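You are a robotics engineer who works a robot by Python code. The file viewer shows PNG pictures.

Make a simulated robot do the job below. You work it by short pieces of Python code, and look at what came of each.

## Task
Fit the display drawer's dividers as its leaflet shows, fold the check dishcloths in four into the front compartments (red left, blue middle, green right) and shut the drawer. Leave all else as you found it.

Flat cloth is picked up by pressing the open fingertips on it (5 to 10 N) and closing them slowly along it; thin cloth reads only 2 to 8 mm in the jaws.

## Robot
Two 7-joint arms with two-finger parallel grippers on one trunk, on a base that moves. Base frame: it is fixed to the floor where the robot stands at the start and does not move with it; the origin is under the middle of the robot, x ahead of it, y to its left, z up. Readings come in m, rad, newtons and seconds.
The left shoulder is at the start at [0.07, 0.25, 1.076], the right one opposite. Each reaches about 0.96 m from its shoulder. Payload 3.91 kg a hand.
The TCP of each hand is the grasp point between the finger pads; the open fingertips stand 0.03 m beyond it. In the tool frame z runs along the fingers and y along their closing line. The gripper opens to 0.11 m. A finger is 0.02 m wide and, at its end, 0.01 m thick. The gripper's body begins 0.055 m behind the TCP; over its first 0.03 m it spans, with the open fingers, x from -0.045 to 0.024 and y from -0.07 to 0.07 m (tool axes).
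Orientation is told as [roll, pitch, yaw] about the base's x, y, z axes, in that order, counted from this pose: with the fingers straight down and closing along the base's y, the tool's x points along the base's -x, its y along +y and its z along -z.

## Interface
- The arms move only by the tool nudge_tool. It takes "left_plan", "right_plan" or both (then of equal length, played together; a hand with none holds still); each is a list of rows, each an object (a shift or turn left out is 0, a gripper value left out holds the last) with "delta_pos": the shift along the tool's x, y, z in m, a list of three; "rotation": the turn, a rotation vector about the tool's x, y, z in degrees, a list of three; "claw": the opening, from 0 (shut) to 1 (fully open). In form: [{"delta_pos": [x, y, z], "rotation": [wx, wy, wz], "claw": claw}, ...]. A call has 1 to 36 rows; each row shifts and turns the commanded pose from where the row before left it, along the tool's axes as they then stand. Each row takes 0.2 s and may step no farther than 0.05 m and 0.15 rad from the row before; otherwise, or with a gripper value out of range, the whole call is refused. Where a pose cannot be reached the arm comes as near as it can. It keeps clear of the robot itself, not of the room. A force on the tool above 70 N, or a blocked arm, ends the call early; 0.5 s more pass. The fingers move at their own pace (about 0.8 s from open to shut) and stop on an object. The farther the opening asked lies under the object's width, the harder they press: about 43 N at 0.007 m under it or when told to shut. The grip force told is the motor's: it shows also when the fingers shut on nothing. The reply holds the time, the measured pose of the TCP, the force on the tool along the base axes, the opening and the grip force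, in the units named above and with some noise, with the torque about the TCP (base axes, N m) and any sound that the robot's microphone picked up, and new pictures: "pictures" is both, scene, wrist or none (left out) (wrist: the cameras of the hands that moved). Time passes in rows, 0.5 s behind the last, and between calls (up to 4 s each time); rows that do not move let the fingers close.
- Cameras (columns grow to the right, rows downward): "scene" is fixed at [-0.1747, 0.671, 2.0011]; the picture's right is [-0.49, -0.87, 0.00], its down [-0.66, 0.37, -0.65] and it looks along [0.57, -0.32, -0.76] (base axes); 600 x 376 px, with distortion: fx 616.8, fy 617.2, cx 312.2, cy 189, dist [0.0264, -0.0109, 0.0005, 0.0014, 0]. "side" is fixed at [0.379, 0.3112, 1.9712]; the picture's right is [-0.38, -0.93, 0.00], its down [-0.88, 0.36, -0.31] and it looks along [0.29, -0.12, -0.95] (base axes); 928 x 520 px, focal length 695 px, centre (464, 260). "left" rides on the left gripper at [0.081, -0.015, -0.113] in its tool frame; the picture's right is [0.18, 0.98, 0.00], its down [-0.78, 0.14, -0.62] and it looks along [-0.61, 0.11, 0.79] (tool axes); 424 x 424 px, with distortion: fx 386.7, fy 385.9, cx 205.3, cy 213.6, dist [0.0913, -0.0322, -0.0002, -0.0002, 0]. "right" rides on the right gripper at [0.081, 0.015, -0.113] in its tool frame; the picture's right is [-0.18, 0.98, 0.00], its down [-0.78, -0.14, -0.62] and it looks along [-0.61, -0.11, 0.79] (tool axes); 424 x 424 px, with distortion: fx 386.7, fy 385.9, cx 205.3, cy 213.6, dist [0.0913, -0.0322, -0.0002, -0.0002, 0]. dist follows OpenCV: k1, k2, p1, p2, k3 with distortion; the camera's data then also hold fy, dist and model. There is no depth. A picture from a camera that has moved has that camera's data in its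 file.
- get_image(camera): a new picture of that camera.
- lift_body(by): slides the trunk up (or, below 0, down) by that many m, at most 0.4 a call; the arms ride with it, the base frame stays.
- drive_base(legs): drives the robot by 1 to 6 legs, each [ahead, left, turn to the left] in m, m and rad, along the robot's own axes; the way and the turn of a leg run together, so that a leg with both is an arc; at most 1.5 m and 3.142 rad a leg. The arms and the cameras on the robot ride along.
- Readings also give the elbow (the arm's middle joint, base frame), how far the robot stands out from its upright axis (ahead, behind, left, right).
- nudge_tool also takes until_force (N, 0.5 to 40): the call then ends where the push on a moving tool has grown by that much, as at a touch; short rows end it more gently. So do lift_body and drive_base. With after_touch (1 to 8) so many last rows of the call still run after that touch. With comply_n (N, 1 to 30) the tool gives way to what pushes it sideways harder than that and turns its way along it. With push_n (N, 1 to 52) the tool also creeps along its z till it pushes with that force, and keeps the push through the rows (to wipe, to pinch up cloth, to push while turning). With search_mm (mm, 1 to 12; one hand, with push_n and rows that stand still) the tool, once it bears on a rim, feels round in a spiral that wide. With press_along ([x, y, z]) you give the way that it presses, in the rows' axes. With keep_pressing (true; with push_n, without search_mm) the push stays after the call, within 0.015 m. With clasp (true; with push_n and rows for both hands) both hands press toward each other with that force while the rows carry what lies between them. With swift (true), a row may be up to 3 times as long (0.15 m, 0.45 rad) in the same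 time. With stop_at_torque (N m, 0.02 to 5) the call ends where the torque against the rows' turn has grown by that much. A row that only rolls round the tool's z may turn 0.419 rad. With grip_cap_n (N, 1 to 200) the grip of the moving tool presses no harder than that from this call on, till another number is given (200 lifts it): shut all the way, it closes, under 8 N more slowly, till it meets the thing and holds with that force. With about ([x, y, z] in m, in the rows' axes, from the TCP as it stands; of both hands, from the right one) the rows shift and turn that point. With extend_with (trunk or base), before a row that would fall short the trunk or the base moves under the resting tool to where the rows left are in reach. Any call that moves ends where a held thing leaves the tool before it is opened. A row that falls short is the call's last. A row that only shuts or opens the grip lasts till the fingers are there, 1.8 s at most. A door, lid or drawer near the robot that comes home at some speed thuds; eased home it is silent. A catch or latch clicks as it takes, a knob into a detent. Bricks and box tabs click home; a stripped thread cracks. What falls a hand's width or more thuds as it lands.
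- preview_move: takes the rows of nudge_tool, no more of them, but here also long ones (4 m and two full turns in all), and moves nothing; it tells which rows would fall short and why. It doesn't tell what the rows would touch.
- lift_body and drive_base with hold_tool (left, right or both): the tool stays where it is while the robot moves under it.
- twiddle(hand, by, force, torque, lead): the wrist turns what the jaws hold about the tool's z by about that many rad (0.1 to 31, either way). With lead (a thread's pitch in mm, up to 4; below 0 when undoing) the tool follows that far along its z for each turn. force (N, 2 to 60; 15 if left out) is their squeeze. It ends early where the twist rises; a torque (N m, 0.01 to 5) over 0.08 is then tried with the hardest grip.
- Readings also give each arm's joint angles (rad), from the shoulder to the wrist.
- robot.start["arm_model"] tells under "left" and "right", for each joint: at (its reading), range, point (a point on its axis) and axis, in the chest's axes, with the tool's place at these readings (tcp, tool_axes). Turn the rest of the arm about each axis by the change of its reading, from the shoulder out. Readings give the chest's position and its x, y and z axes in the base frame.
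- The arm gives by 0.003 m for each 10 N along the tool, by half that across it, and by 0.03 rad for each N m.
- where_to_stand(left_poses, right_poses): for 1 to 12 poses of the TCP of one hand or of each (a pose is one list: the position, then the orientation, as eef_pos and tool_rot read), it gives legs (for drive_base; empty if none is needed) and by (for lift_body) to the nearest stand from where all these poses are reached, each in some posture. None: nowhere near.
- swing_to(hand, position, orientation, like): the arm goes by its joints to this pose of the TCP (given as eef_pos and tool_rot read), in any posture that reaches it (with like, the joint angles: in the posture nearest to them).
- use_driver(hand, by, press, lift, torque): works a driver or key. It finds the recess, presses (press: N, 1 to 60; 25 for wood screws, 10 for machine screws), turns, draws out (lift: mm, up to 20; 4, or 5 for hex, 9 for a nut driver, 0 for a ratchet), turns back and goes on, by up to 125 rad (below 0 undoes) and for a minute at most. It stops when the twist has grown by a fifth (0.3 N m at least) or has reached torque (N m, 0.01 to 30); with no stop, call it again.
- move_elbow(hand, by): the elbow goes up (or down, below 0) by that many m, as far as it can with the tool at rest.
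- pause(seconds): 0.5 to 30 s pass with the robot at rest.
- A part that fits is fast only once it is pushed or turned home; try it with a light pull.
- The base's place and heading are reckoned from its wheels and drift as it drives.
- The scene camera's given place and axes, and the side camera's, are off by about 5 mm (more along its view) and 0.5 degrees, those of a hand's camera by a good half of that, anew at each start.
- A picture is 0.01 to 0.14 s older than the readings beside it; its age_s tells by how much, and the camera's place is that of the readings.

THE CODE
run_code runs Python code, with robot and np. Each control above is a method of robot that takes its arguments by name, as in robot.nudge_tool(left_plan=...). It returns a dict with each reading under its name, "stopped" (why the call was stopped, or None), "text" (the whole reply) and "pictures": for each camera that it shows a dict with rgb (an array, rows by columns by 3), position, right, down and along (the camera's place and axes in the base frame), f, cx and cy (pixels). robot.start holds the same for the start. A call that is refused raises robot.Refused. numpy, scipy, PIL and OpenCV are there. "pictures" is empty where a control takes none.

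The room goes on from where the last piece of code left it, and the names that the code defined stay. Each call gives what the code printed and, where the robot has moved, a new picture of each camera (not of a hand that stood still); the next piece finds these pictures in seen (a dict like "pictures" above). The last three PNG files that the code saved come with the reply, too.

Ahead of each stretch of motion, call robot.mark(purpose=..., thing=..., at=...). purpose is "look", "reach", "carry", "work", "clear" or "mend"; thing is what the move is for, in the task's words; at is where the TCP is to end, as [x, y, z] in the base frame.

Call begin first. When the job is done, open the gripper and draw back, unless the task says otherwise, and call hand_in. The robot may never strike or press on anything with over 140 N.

Request:
begin()

```text
The code runs in /workdir/runs/start0.
t: 0.0
left_eef_pos: [0.668, 0.2013, 0.9729]
left_tool_rot: [0.005, 0.007, 0.002]
left_ft_force: [0.0, 0.0, 0.0]
left_torque: [0.0, 0.0, 0.0]
left_gripper_width: 0.1101
left_finger_force: 0.1
left_joint angles: [1.703, 0.611, -1.541, 1.452, 1.665, -1.693, 0.848]
left_elbow: [0.406, 0.4631, 1.1211]
right_eef_pos: [0.6374, -0.2915, 1.0264]
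right_tool_rot: [-0.002, 0.0, -0.003]
right_ft_force: [0.0, 0.0, 0.0]
right_torque: [0.0, 0.0, 0.0]
right_gripper_width: 0.1101
right_finger_force: 0.0
right_joint angles: [1.876, 0.803, -1.653, 1.539, -1.367, 1.712, -2.396]
right_elbow: [0.349, -0.5239, 1.1618]
trunk travel left (down, up): [-0.511, 0.429]
robot x, y, heading: [0.0007, 0.0021, 0.004]
stands out: [0.72, 0.29, 0.54, 0.6]
chest position: [0.0049, -0.0004, 1.0755]
chest axes: [[1.0, 0.0, -0.0045], [0.0, 1.0, 0.0003], [0.0045, -0.0003, 1.0]]
at 0 s; pictures: scene, right, left, side
```

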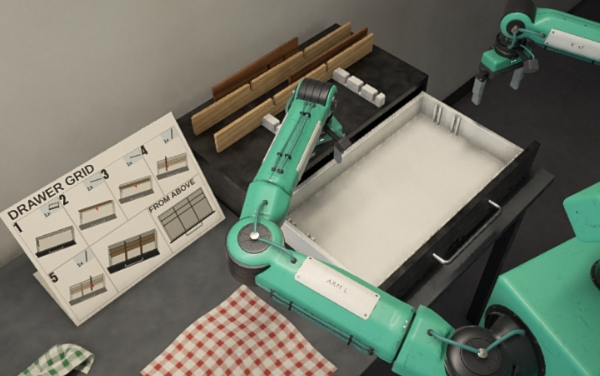

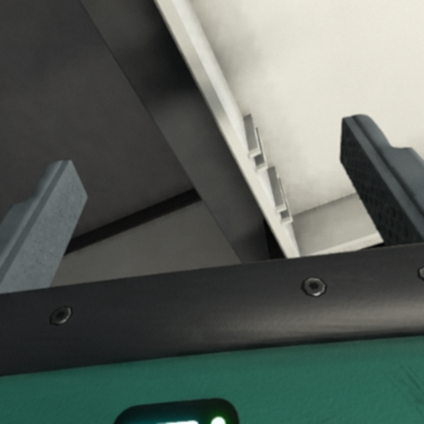

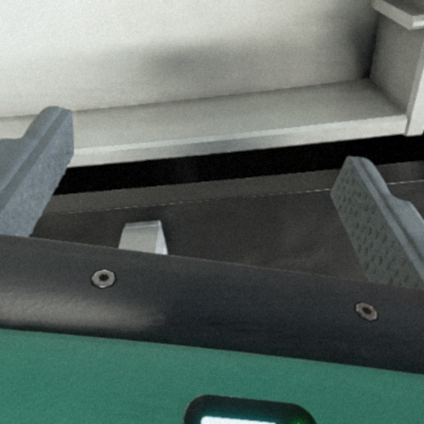

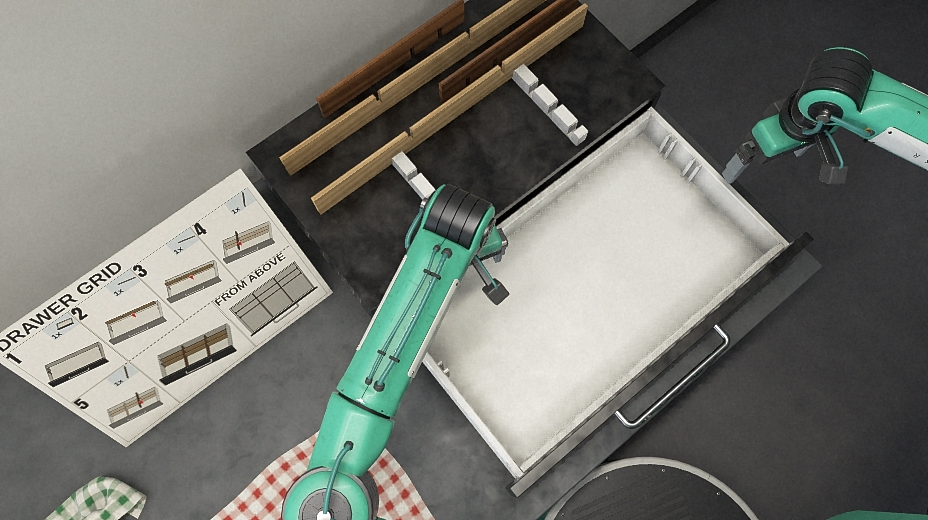

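```python
from PIL import Image
import cv2, os
print(os.getcwd())
print(robot.start.keys())
for k,v in robot.start['pictures'].items():
    print(k, {kk:(vv if kk!='rgb' else vv.shape) for kk,vv in v.items()})
print(robot.start['arm_model'])
print(robot.start['text'])
def crop(img, box, s, name):
    im = Image.fromarray(img).crop(box)
    im = im.resize((int(im.width*s), int(im.height*s)), Image.LANCZOS)
    im.save(name)
P=robot.start['pictures']
crop(P['side']['rgb'], (0,160,340,460), 4, 'a.png')
crop(P['scene']['rgb'], (0,100,240,340), 5, 'b.png')
crop(P['side']['rgb'], (240,0,680,260), 3, 'c.png')
```

```text
/workdir/runs/start0
dict_keys(['stopped', 'text', 't', 'left_eef_pos', 'left_tool_rot', 'left_ft_force', 'left_torque', 'left_gripper_width', 'left_finger_force', 'left_joint angles', 'left_elbow', 'right_eef_pos', 'right_tool_rot', 'right_ft_force', 'right_torque', 'right_gripper_width', 'right_finger_force', 'right_joint angles', 'right_elbow', 'trunk travel left (down, up)', 'robot x, y, heading', 'stands out', 'chest position', 'chest axes', 'pictures', 'arm_model'])
scene {'position': array([-0.1747,  0.671 ,  2.0011]), 'right': array([-0.4879, -0.8729,  0.    ]), 'down': array([-0.6617,  0.3699, -0.6521]), 'along': array([ 0.5692, -0.3182, -0.7581]), 'f': 616.8, 'cx': 312.2, 'cy': 189.0, 'fy': 617.2, 'dist': array([ 0.0264, -0.0109,  0.0005,  0.0014,  0.    ]), 'model': 'radial', 'age_s': 0.027, 'rgb': (376, 600, 3)}
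right {'position': array([ 0.5564, -0.2772,  1.1394]), 'right': array([ 0.181 ,  0.9834, -0.0019]), 'down': array([ 0.7751, -0.1414,  0.6158]), 'along': array([ 0.6054, -0.1129, -0.7878]), 'f': 386.7, 'cx': 205.3, 'cy': 213.6, 'fy': 385.9, 'dist': array([ 0.0913, -0.0322, -0.0002, -0.0002,  0.    ]), 'model': 'radial', 'age_s': 0.019, 'rgb': (424, 424, 3)}
left {'position': array([0.588 , 0.1866, 1.0867]), 'right': array([-0.1794,  0.9838,  0.0051]), 'down': array([0.7798, 0.139 , 0.6104]), 'along': array([ 0.5998,  0.1135, -0.792 ]), 'f': 386.7, 'cx': 205.3, 'cy': 213.6, 'fy': 385.9, 'dist': array([ 0.0913, -0.0322, -0.0002, -0.0002,  0.    ]), 'model': 'radial', 'age_s': 0.041, 'rgb': (424, 424, 3)}
side {'position': array([0.379 , 0.3112, 1.9712]), 'right': array([-0.3773, -0.9261,  0.    ]), 'down': array([-0.8802,  0.3586, -0.3111]), 'along': array([ 0.2881, -0.1174, -0.9504]), 'f': 695.4, 'cx': 464.0, 'cy': 260.0, 'age_s': 0.035, 'rgb': (520, 928, 3)}
{'left': {'at': [1.70344, 0.61069, -1.54182, 1.45176, 1.66522, -1.69245, 0.8491], 'range': [[-1.15192, 2.96706], [-0.40143, 2.56563], [-2.56563, 2.56563], [0.03491, 2.51327], [-2.86234, 2.86234], [-2.00713, 2.00713], [-3.00197, 3.00197]], 'point': [[0.0652, 0.1747, 0.0006], [0.0652, 0.2503, 0.0005], [0.1626, 0.3191, 0.014], [0.4011, 0.4633, 0.0474], [0.4936, 0.3884, 0.0635], [0.6587, 0.201, 0.0936], [0.6588, 0.2012, 0.0386]], 'axis': [[0.0, -1.0, 0.0003], [-0.1366, 0.0003, 0.9906], [-0.8116, -0.5734, -0.1117], [0.153, -0.024, -0.9879], [-0.6562, 0.745, -0.1197], [-0.7501, -0.6614, -0.0046], [-0.0024, -0.0043, 1.0]], 'slides': [False, False, False, False, False, False, False], 'tcp': [0.6591, 0.2018, -0.0964], 'tool_axes': [[-1.0, -0.0009, -0.0024], [-0.0009, 1.0, 0.0043], [0.0024, 0.0043, -1.0]]}, 'right': {'at': [1.8771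, 0.80268, -1.65318, 1.53886, -1.36677, 1.71269, -2.39669], 'range': [[-1.15192, 2.96706], [-0.40143, 2.56563], [-2.56563, 2.56563], [0.03491, 2.51327], [-2.86234, 2.86234], [-2.00713, 2.00713], [-3.00197, 3.00197]], 'point': [[0.0652, -0.1741, 0.0007], [0.0652, -0.2497, 0.0007], [0.1446, -0.336, 0.0262], [0.344, -0.5235, 0.0886], [0.443, -0.4591, 0.1102], [0.6262, -0.2907, 0.1472], [0.6268, -0.2908, 0.0922]], 'axis': [[0.0, -1.0, 0.0003], [0.3057, -0.0003, -0.9521], [0.6615, -0.7192, 0.2126], [-0.2483, 0.0575, 0.967], [0.7284, 0.6691, 0.1472], [-0.6756, 0.7372, -0.0078], [0.0097, -0.0018, -1.0]], 'slides': [False, False, False, False, False, False, False], 'tcp': [0.6281, -0.2911, -0.0428], 'tool_axes': [[-0.9999, 0.0031, -0.0097], [0.0031, 1.0, -0.0018], [0.0097, -0.0018, -1.0]]}}
t: 0.0
left_eef_pos: [0.668, 0.2013, 0.9729]
left_tool_rot: [0.005, 0.007, 0.002]
left_ft_force: [0.0, 0.0, 0.0]
left_torque: [0.0, 0.0, 0.0]
left_gripper_width: 0.1101
left_finger_force: 0.1
left_joint angles: [1.703, 0.611, -1.541, 1.452, 1.665, -1.693, 0.848]
left_elbow: [0.406, 0.4631, 1.1211]
right_eef_pos: [0.6374, -0.2915, 1.0264]
right_tool_rot: [-0.002, 0.0, -0.003]
right_ft_force: [0.0, 0.0, 0.0]
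right_torque: [0.0, 0.0, 0.0]
right_gripper_width: 0.1101
right_finger_force: 0.0
right_joint angles: [1.876, 0.803, -1.653, 1.539, -1.367, 1.712, -2.396]
right_elbow: [0.349, -0.5239, 1.1618]
trunk travel left (down, up): [-0.511, 0.429]
robot x, y, heading: [0.0007, 0.0021, 0.004]
stands out: [0.72, 0.29, 0.54, 0.6]
chest position: [0.0049, -0.0004, 1.0755]
chest axes: [[1.0, 0.0, -0.0045], [0.0, 1.0, 0.0003], [0.0045, -0.0003, 1.0]]
at 0 s; pictures: a.png, b.png, c.png
```

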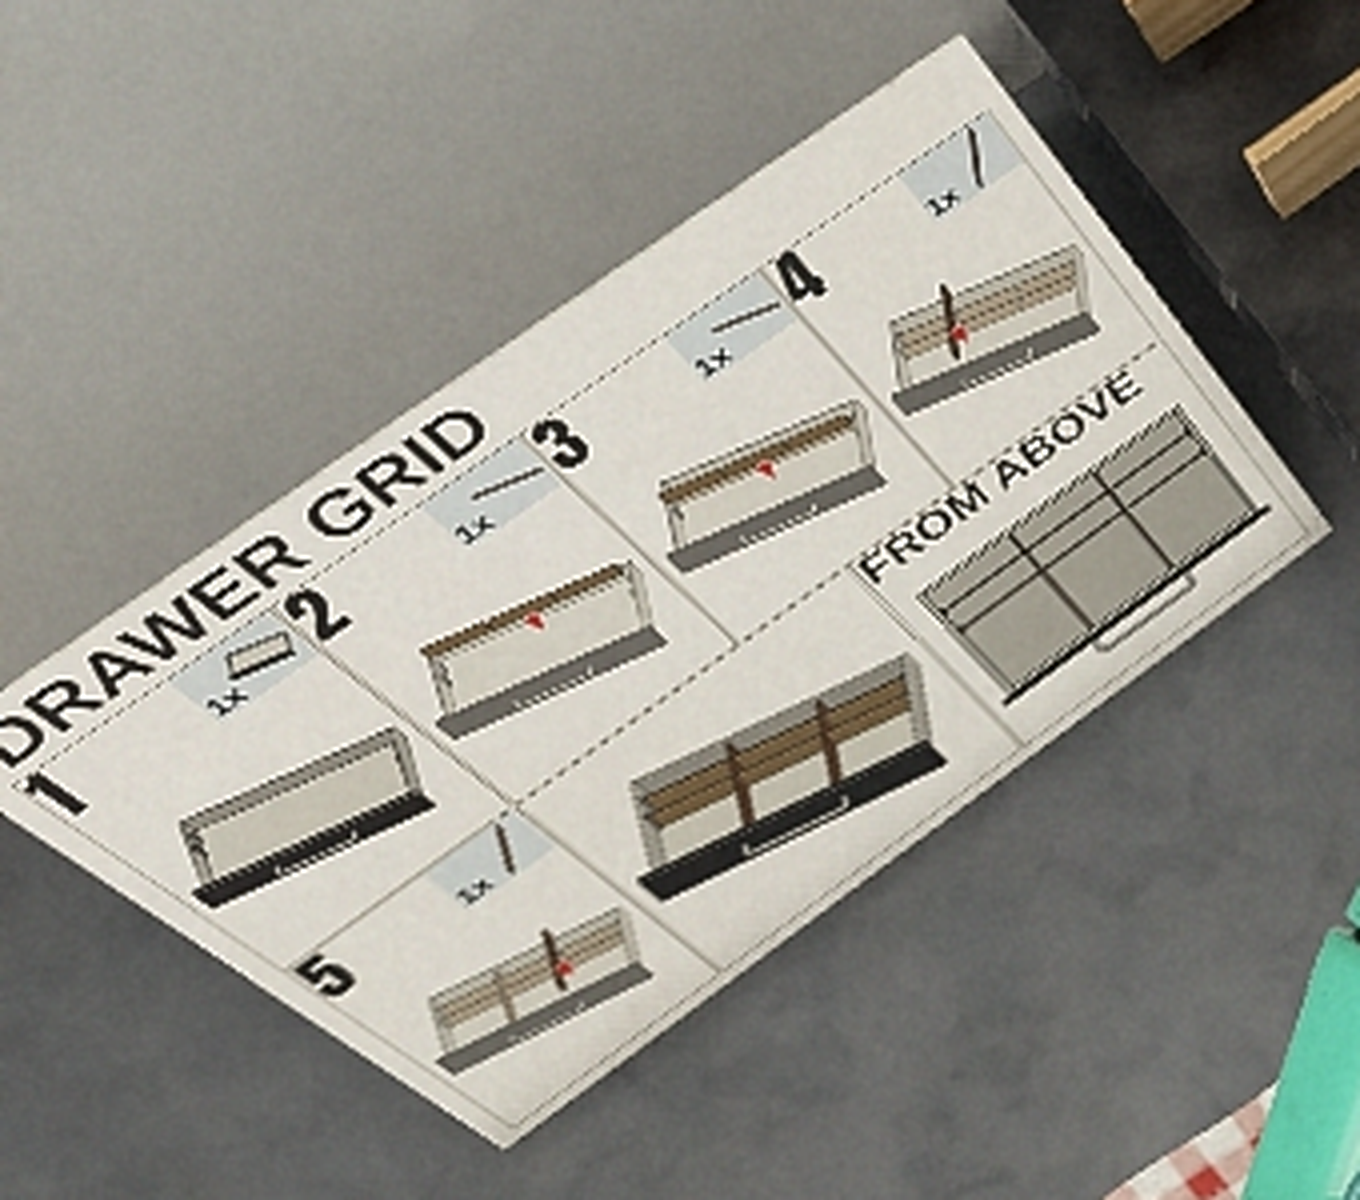

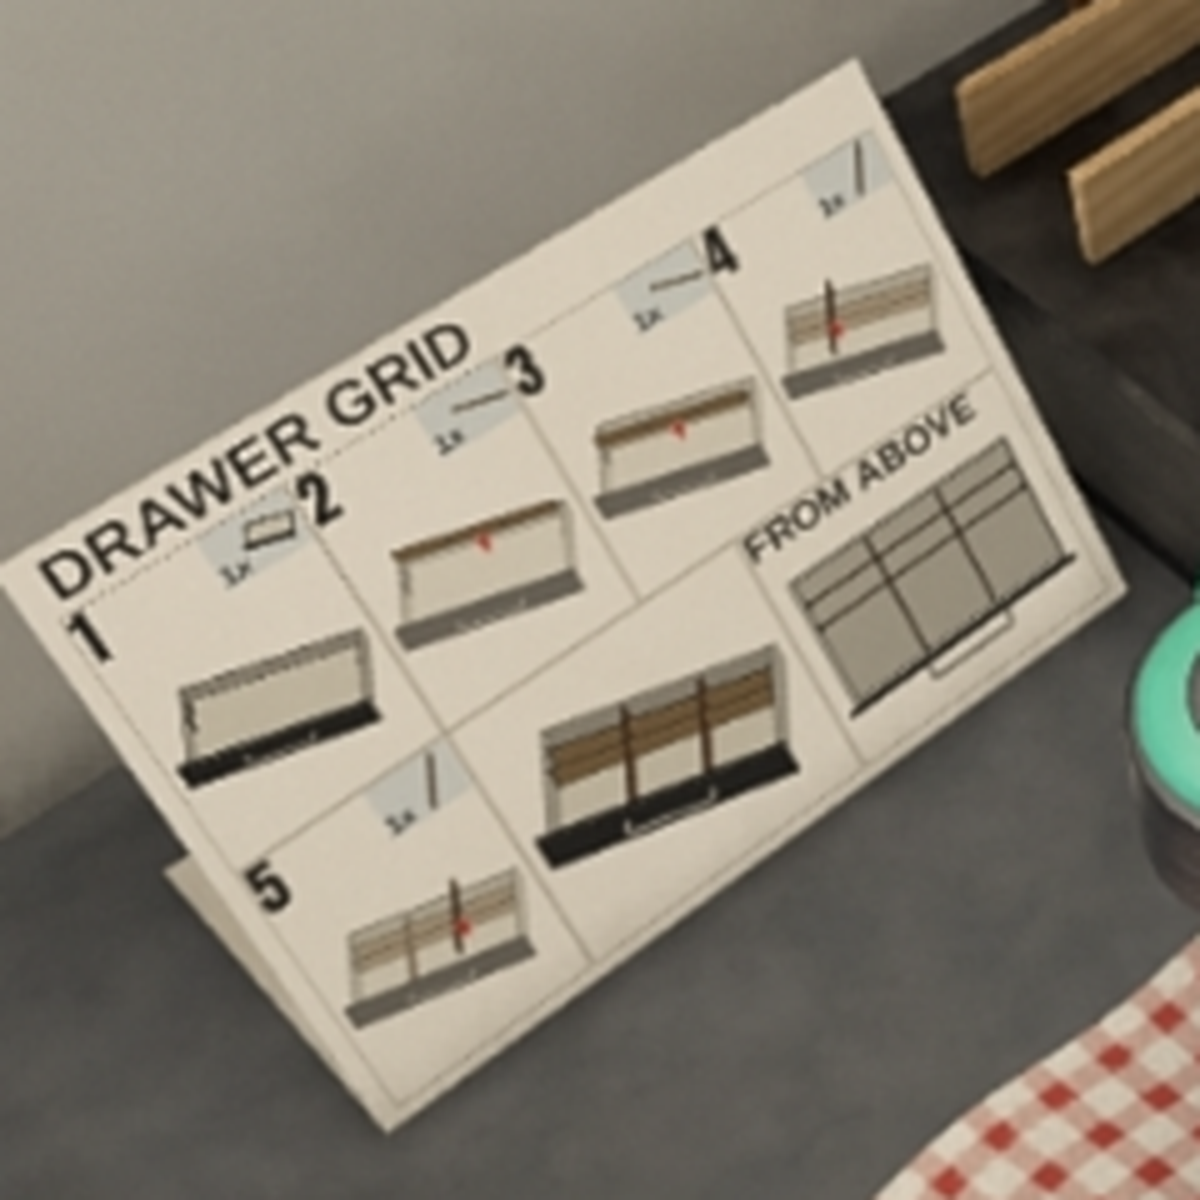

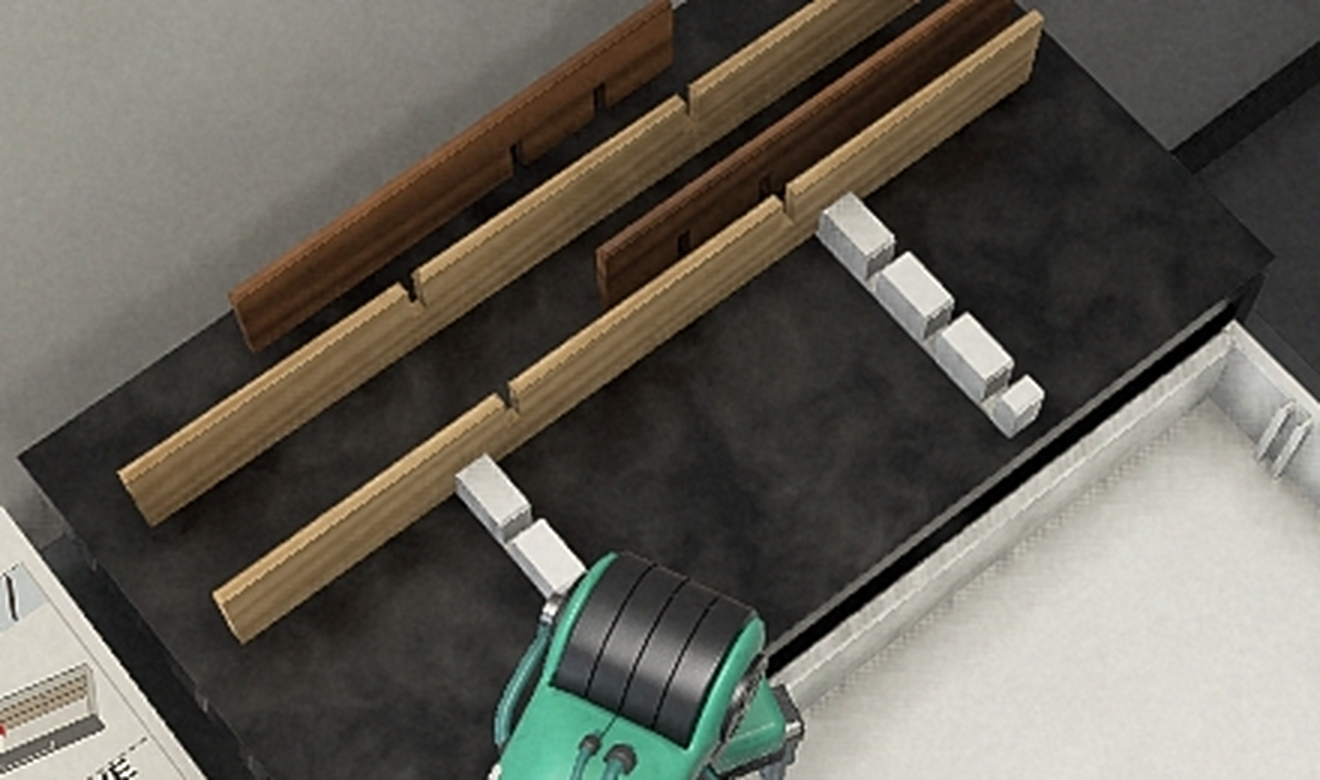

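```python
from scipy.spatial.transform import Rotation as Rot
from PIL import ImageDraw
np.set_printoptions(precision=4, suppress=True, linewidth=150)
def Kof(c):
    return np.array([[c['f'],0,c['cx']],[0,c.get('fy',c['f']),c['cy']],[0,0,1.]])
def Rof(c): return np.array([c['right'],c['down'],c['along']],float)
def ray(c,u,v):
    d=np.array(c.get('dist',np.zeros(5)),float)
    p=cv2.undistortPoints(np.array([[[u,v]]],float),Kof(c),d)[0,0]
    r=Rof(c).T@np.array([p[0],p[1],1.]); return np.array(c['position'],float), r/np.linalg.norm(r)
def onz(c,u,v,z):
    o,r=ray(c,u,v); return o+r*(z-o[2])/r[2]
def proj(c,X):
    X=np.atleast_2d(np.array(X,float)); Y=(X-np.array(c['position']))@Rof(c).T
    d=np.array(c.get('dist',np.zeros(5)),float)
    p,_=cv2.projectPoints(Y,np.zeros(3),np.zeros(3),Kof(c),d); return p[:,0,:]
def tri(*obs):
    A=np.zeros((3,3));b=np.zeros(3);rs=[]
    for c,u,v in obs:
        o,r=ray(c,u,v);M=np.eye(3)-np.outer(r,r);A+=M;b+=M@o;rs.append((o,M))
    X=np.linalg.solve(A,b); return X,[round(float(np.linalg.norm(M@(X-o))),4) for o,M in rs]
def avg(cam,n=8):
    ims=[]
    for i in range(n):
        r=robot.get_image(camera=cam); c=r['pictures'][cam]; ims.append(c['rgb'].astype(float))
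    c=dict(c); c['rgb']=np.clip(np.mean(ims,0),0,255).astype(np.uint8); return c
def zoom(c,box,s,name,pts=None,grid=20,gamma=1.0):
    img=c['rgb'] if isinstance(c,dict) else c
    if gamma!=1: img=(255*(img/255.)**gamma).astype(np.uint8)
    im=Image.fromarray(img).crop(box); im=im.resize((int(im.width*s),int(im.height*s)),Image.BICUBIC)
    d=ImageDraw.Draw(im)
    if grid:
        for x in range((box[0]//grid+1)*grid,box[2],grid):
            X=(x-box[0]+.5)*s; d.line([(X,0),(X,8)],fill=(255,255,0)); d.text((X+2,8),str(x),fill=(255,255,0))
            for y in range((box[1]//grid+1)*grid,box[3],grid):
                Y=(y-box[1]+.5)*s; d.ellipse([X-1,Y-1,X+1,Y+1],fill=(0,255,255))
        for y in range((box[1]//grid+1)*grid,box[3],grid):
            Y=(y-box[1]+.5)*s; d.line([(0,Y),(8,Y)],fill=(255,255,0)); d.text((10,Y-5),str(y),fill=(255,255,0))
    if pts is not None:
        for p in pts:
            X=(p[0]-box[0]+.5)*s;Y=(p[1]-box[1]+.5)*s
            d.line([(X-5,Y),(X+5,Y)],fill=(255,0,0));d.line([(X,Y-5),(X,Y+5)],fill=(255,0,0))
    im.save(name)
S0=avg('side'); C0=avg('scene')
zoom(C0,(170,10,440,190),5,'a.png',gamma=0.7)
zoom(S0,(240,0,680,260),3.2,'b.png',gamma=0.7)
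zoom(C0,(260,70,570,330),4.5,'c.png',gamma=0.8)
```

```text
at 0 s; pictures: a.png, b.png, c.png
```

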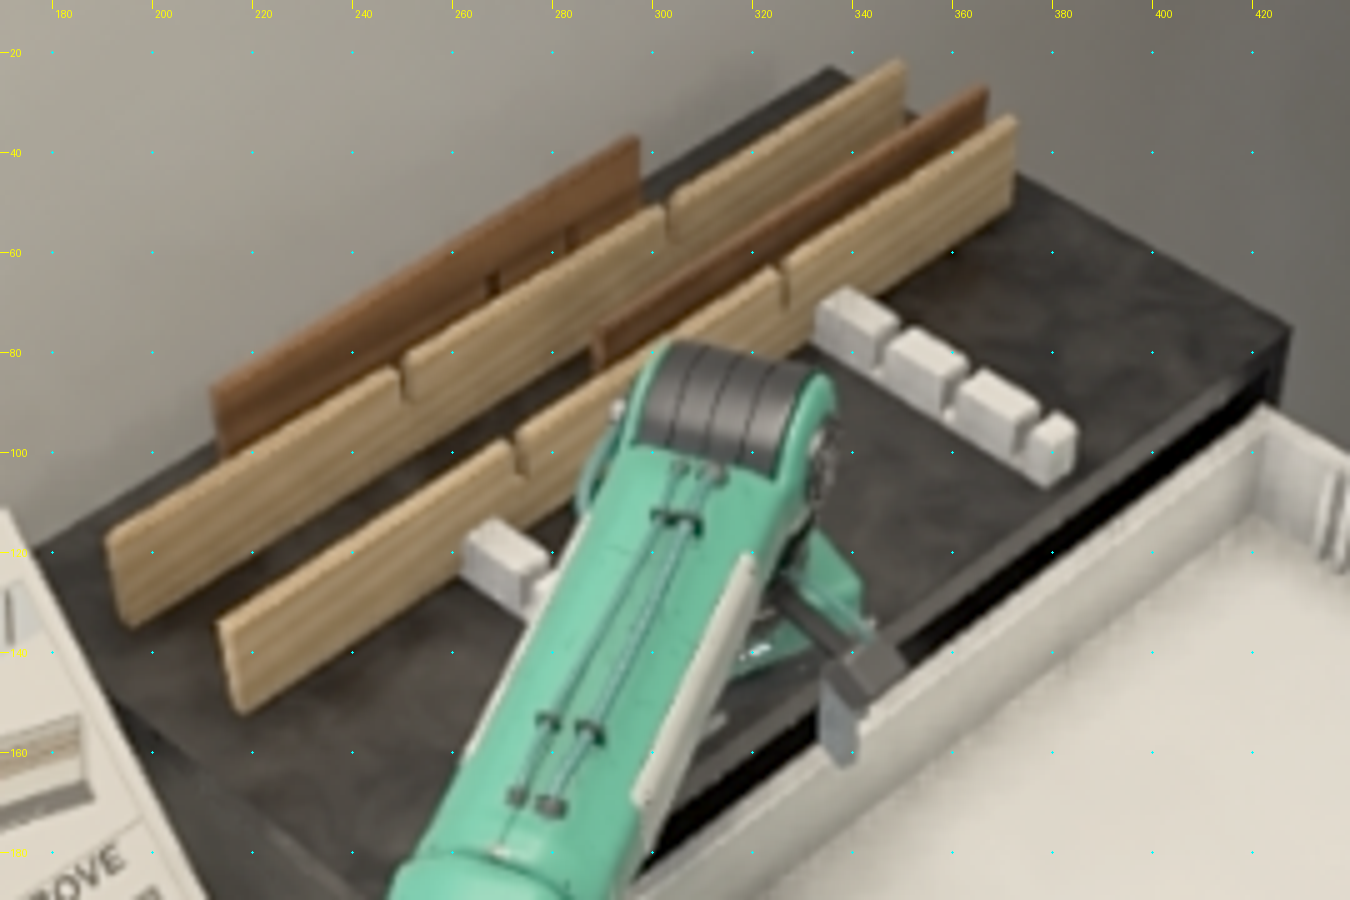

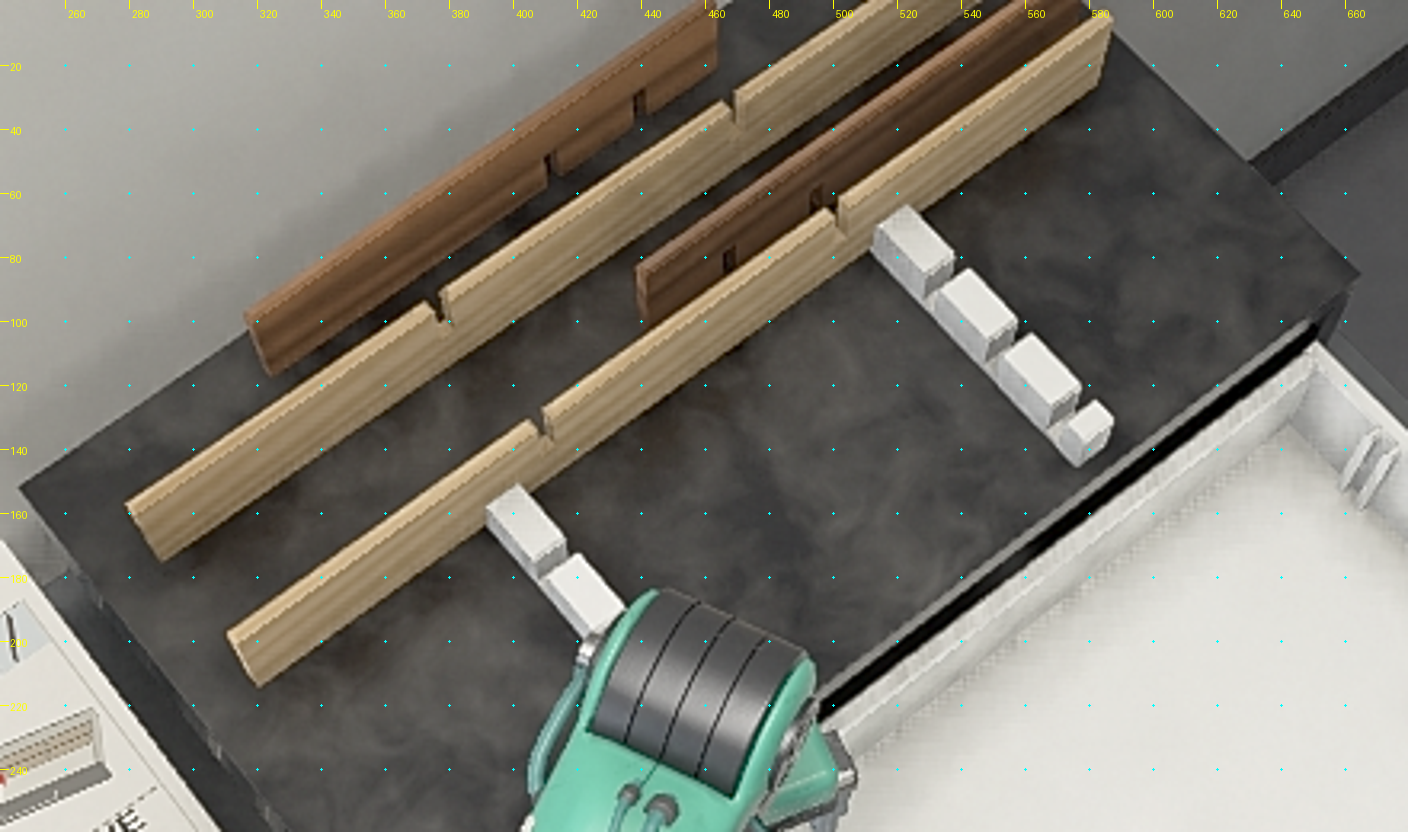

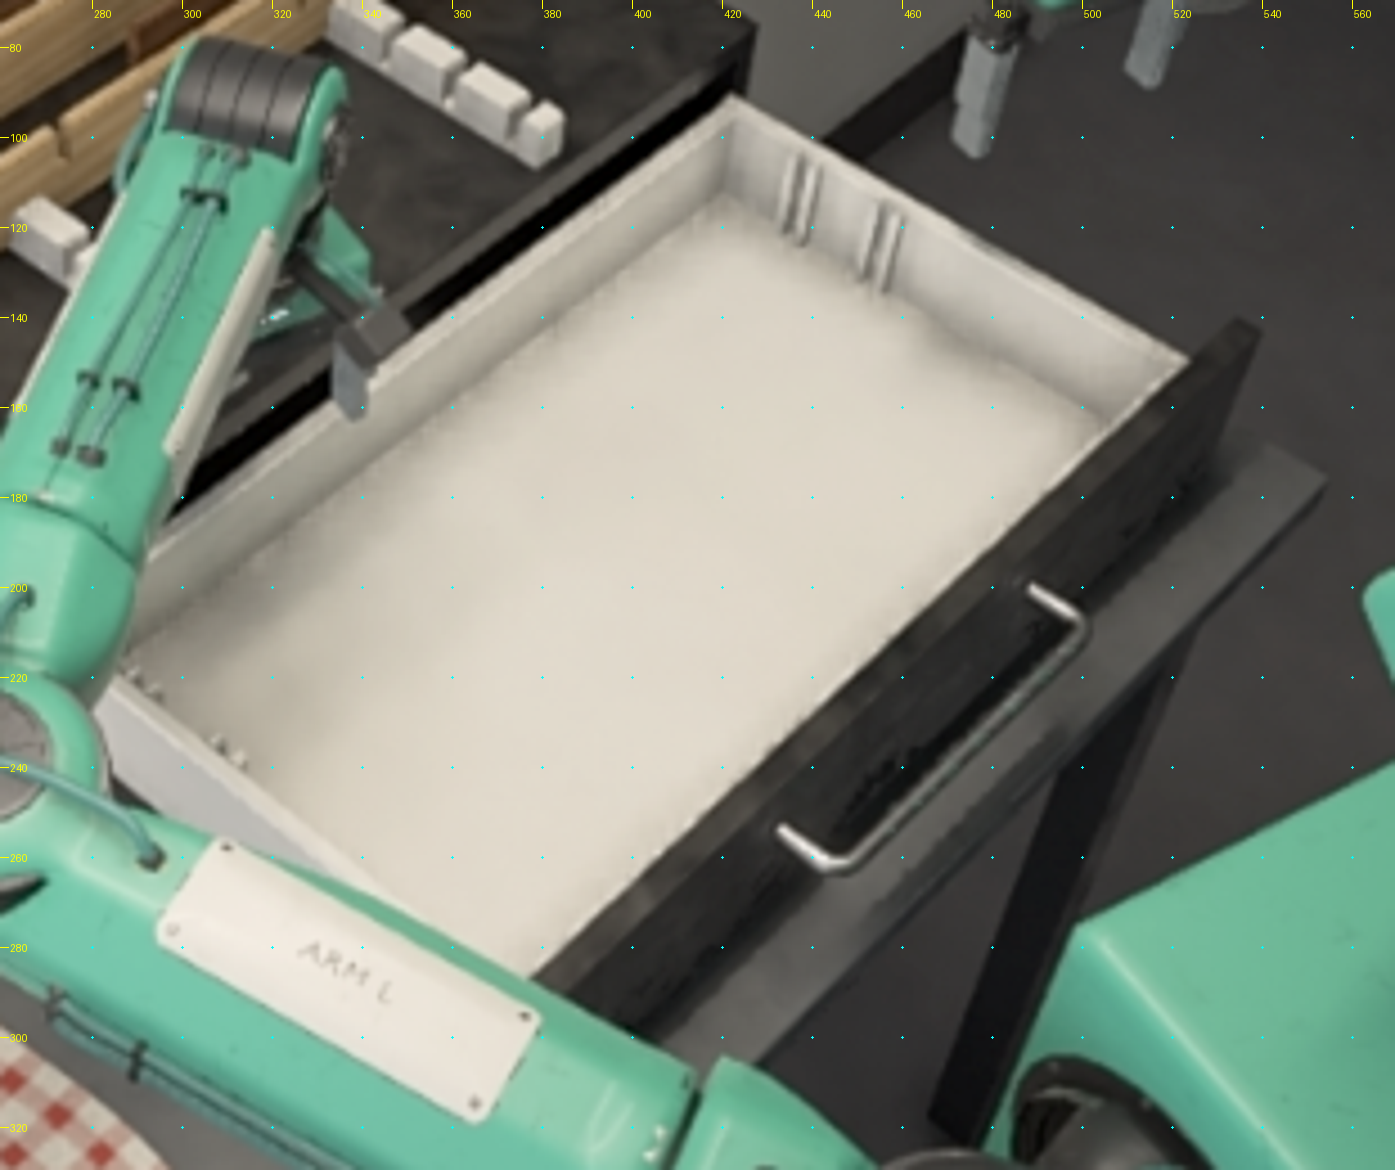

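```python
def T(name,s,c):
    X,e=tri((S0,*s),(C0,*c)); print(name,X,e); return X
def sb(x,y): return (240+x/3.2-.5, y/3.2-.5)
def ca(x,y): return (170+x/5-.5, 10+y/5-.5)
def cc(x,y): return (260+x/4.5-.5,70+y/4.5-.5)
T('L1 left top front',sb(231,640),ca(222,629))
T('L1 left bot front',sb(258,686),ca(241,714))
T('L1 right top front',sb(1113,20),ca(1018,121))
T('L1 right bot front',sb(1102,82),ca(1014,205))
T('L2 left top front',sb(130,511),ca(109,543))
T('L2 left bot front',sb(161,561),ca(131,628))
T('D2 left top front',sb(248,321),ca(215,394))
T('D1 left top front',sb(640,272),ca(594,336))
T('cab top front right',sb(1361,273),ca(1292,328))
T('cab top back left',sb(19,488),ca(30,550))
T('drawer back right top outer',sb(1319,342),ca(1262,403))
T('drawer back right floor',sb(1289,420),ca(1250,517))
T('comb R front top',sb(1113,416),ca(1078,426))
zoom(S0,(620,80,840,300),6,'a.png',gamma=1)
zoom(S0,(400,300,640,520),6,'b.png',gamma=1)
zoom(S0,(0,380,460,520),3,'c.png',gamma=.8)
```

```text
L1 left top front [0.8571 0.3659 0.9778] [0.0046, 0.0046]
L1 left bot front [0.8554 0.3643 0.9209] [0.0048, 0.0048]
L1 right top front [ 1.0305 -0.1923  0.962 ] [0.0066, 0.0066]
L1 right bot front [ 1.0365 -0.1997  0.8978] [0.0062, 0.0062]
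L2 left top front [0.9417 0.39   0.976 ] [0.0053, 0.0053]
L2 left bot front [0.9408 0.3882 0.9184] [0.0057, 0.0057]
D2 left top front [1.0205 0.3015 0.9758] [0.0064, 0.0064]
D1 left top front [0.9814 0.1036 0.9615] [0.0059, 0.0059]
cab top front right [ 0.8758 -0.285   0.8856] [0.0051, 0.0051]
cab top back left [0.9682 0.4303 0.9736] [0.0146, 0.0146]
drawer back right top outer [ 0.8594 -0.2586  0.8541] [0.0044, 0.0044]
drawer back right floor [ 0.854  -0.2596  0.7713] [0.0046, 0.0046]
comb R front top [ 0.8284 -0.1031  0.9261] [0.0064, 0.0064]
at 0 s; pictures: a.png, b.png, c.png
```

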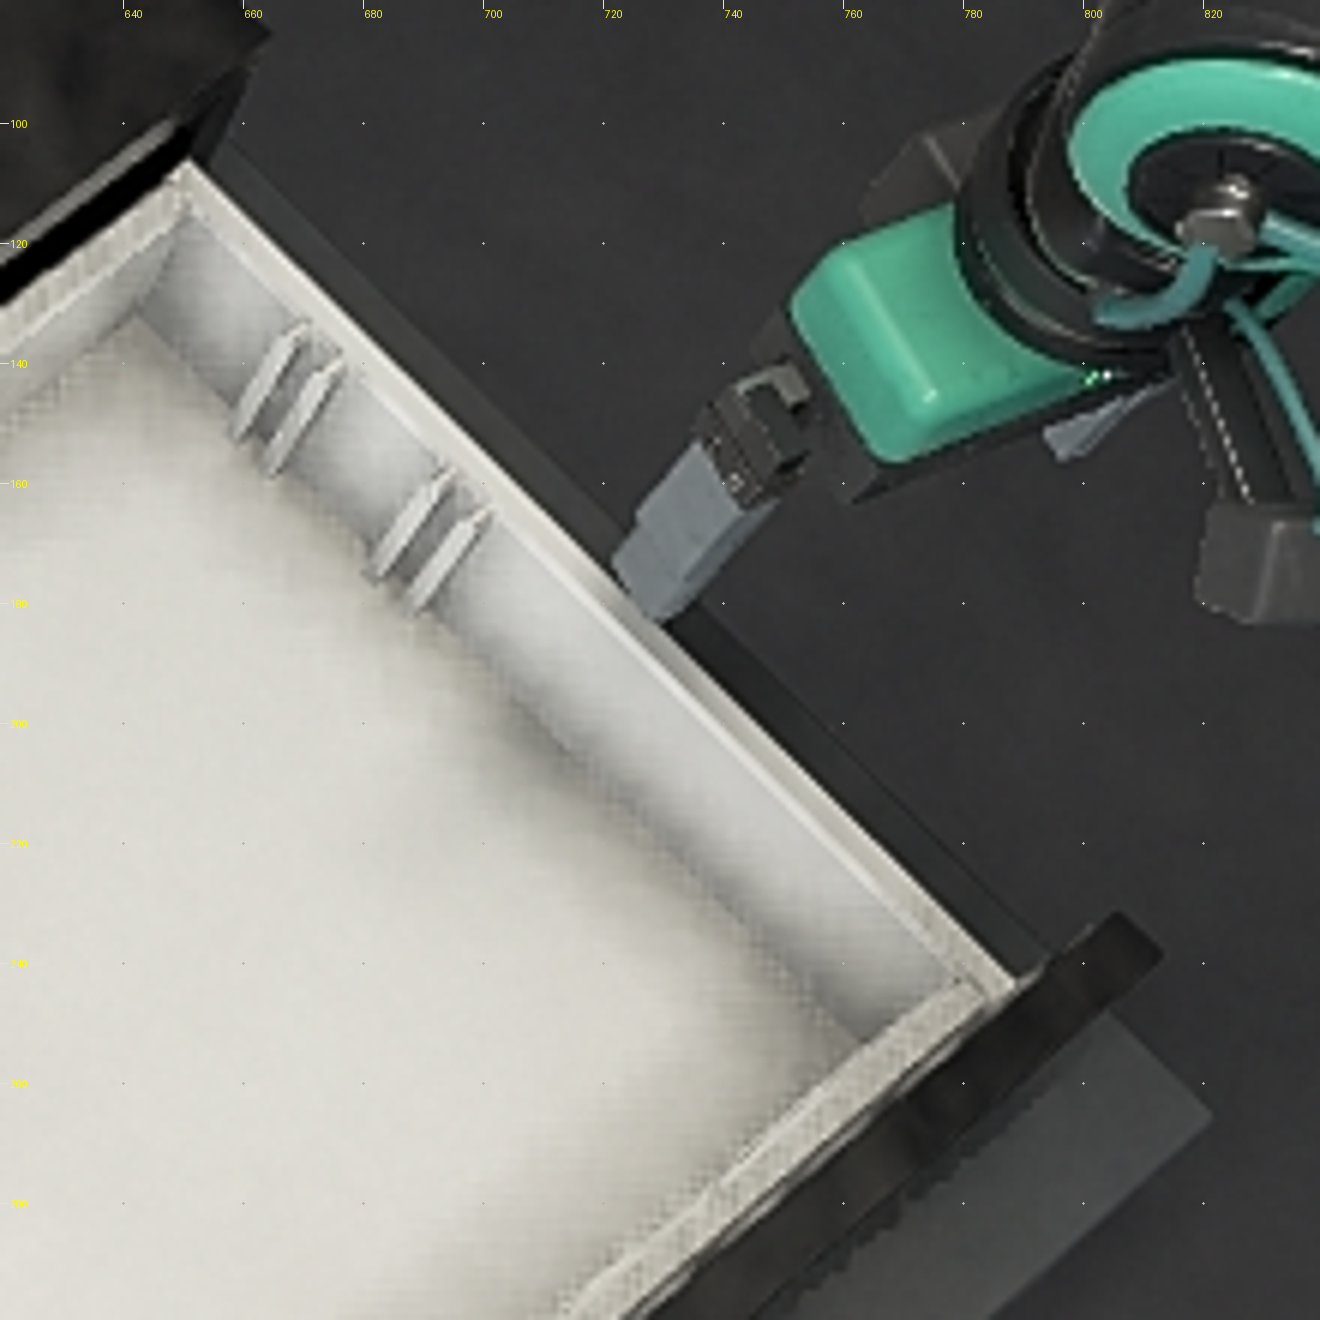

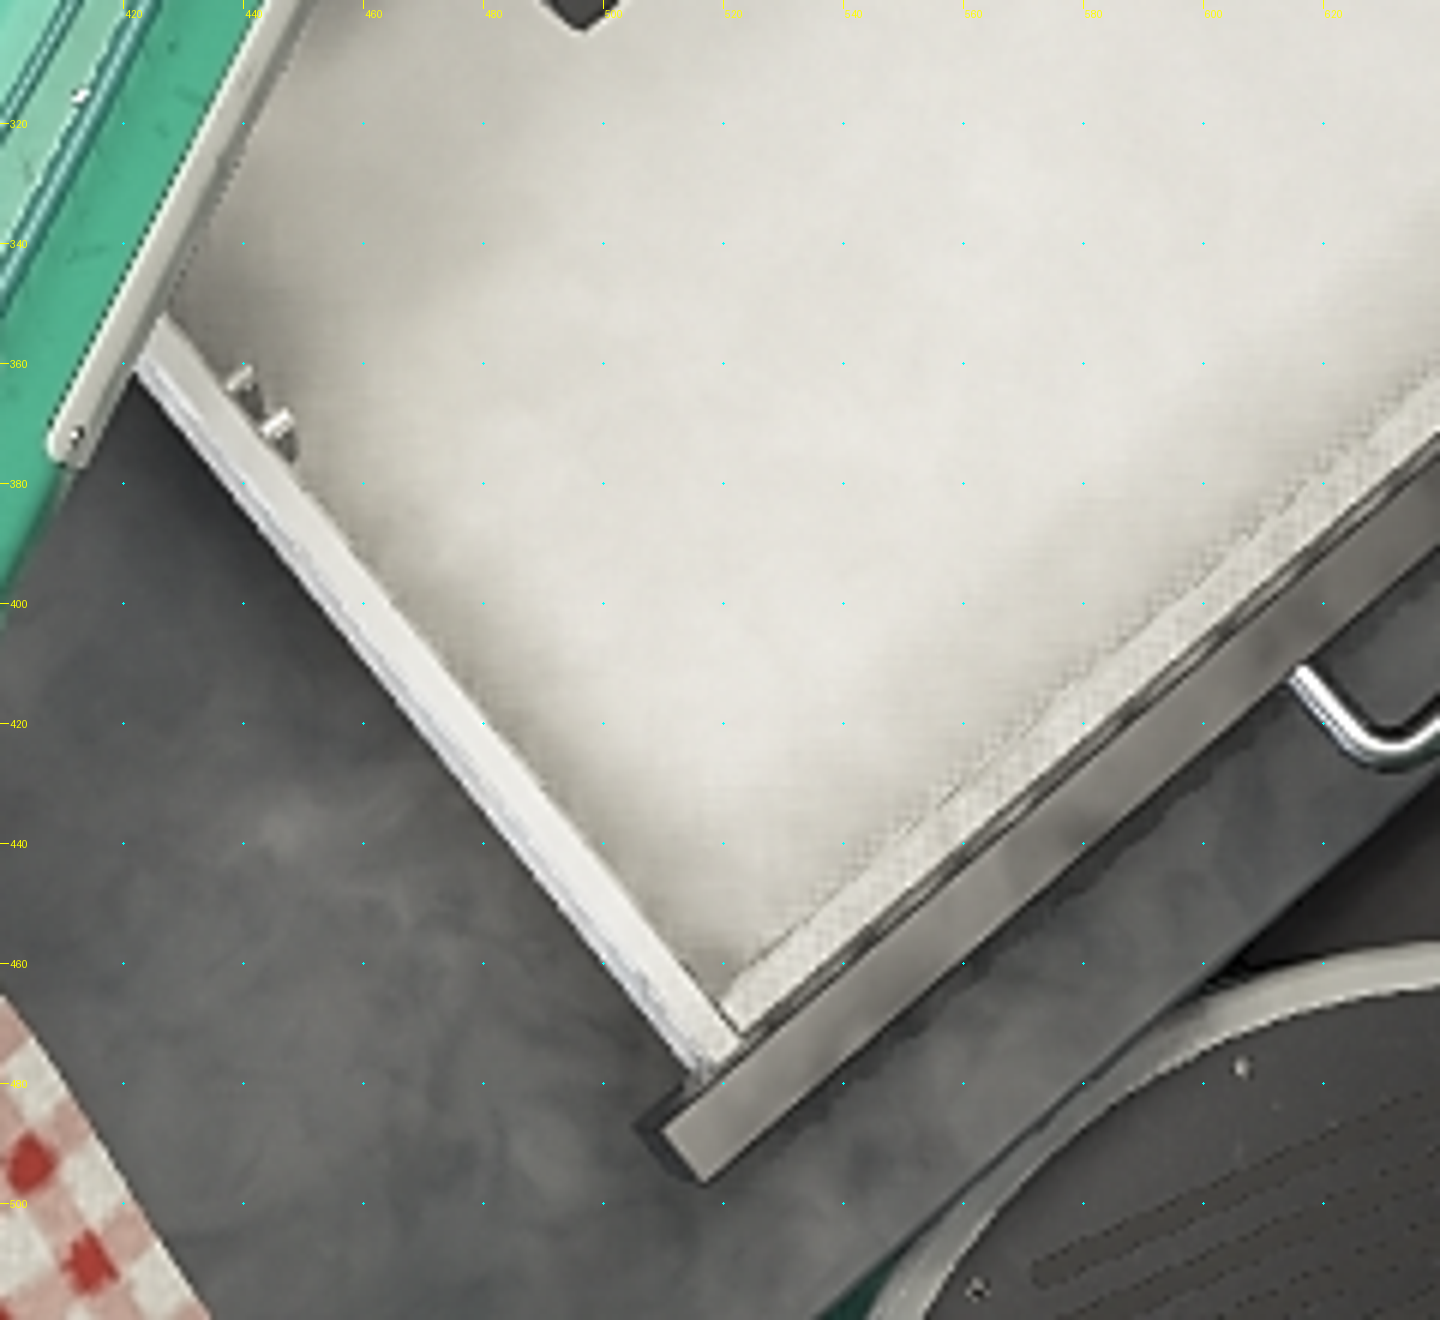

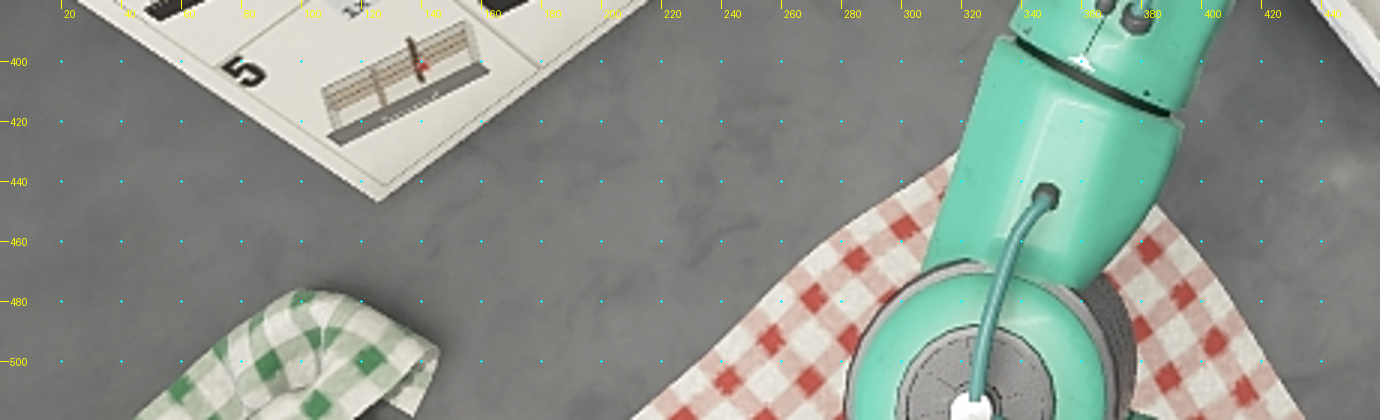

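```python
zoom(C0,(380,130,600,376),5,'a.png',gamma=0.55)
zoom(S0,(480,380,928,520),3,'b.png',gamma=0.55)
src=np.float32([[0,566],[855,58],[1127,590],[387,1133]])/5+np.float32([0,100])-.5
# leaflet in side cam
src=np.float32([[962/4,160+35/4],[1332/4,160+528/4],[507/4,160+1149/4]])
pl=[T('leaf TR',(962/4-.5,160+35/4-.5),(855/5-.5,100+58/5-.5)),T('leaf BR',(1332/4-.5,160+528/4-.5),(1127/5-.5,100+590/5-.5)),T('leaf BL',(507/4-.5,160+1149/4-.5),(387/5-.5,100+1133/5-.5))]
tl=pl[0]+pl[2]-pl[1]
q=proj(S0,[tl,pl[0],pl[1],pl[2]]).astype(np.float32)
q[1:]=src-.5
H=cv2.getPerspectiveTransform(q,np.float32([[0,0],[1500,0],[1500,1060],[0,1060]]))
Image.fromarray(cv2.warpPerspective(S0['rgb'],H,(1500,1060),flags=cv2.INTER_CUBIC)).save('c.png')
```

```text
leaf TR [0.9086 0.4426 1.0482] [0.0053, 0.0053]
leaf BR [0.7713 0.3989 0.7785] [0.0046, 0.0046]
leaf BL [0.6475 0.8015 0.784 ] [0.0021, 0.0021]
at 0 s; pictures: a.png, b.png, c.png
```

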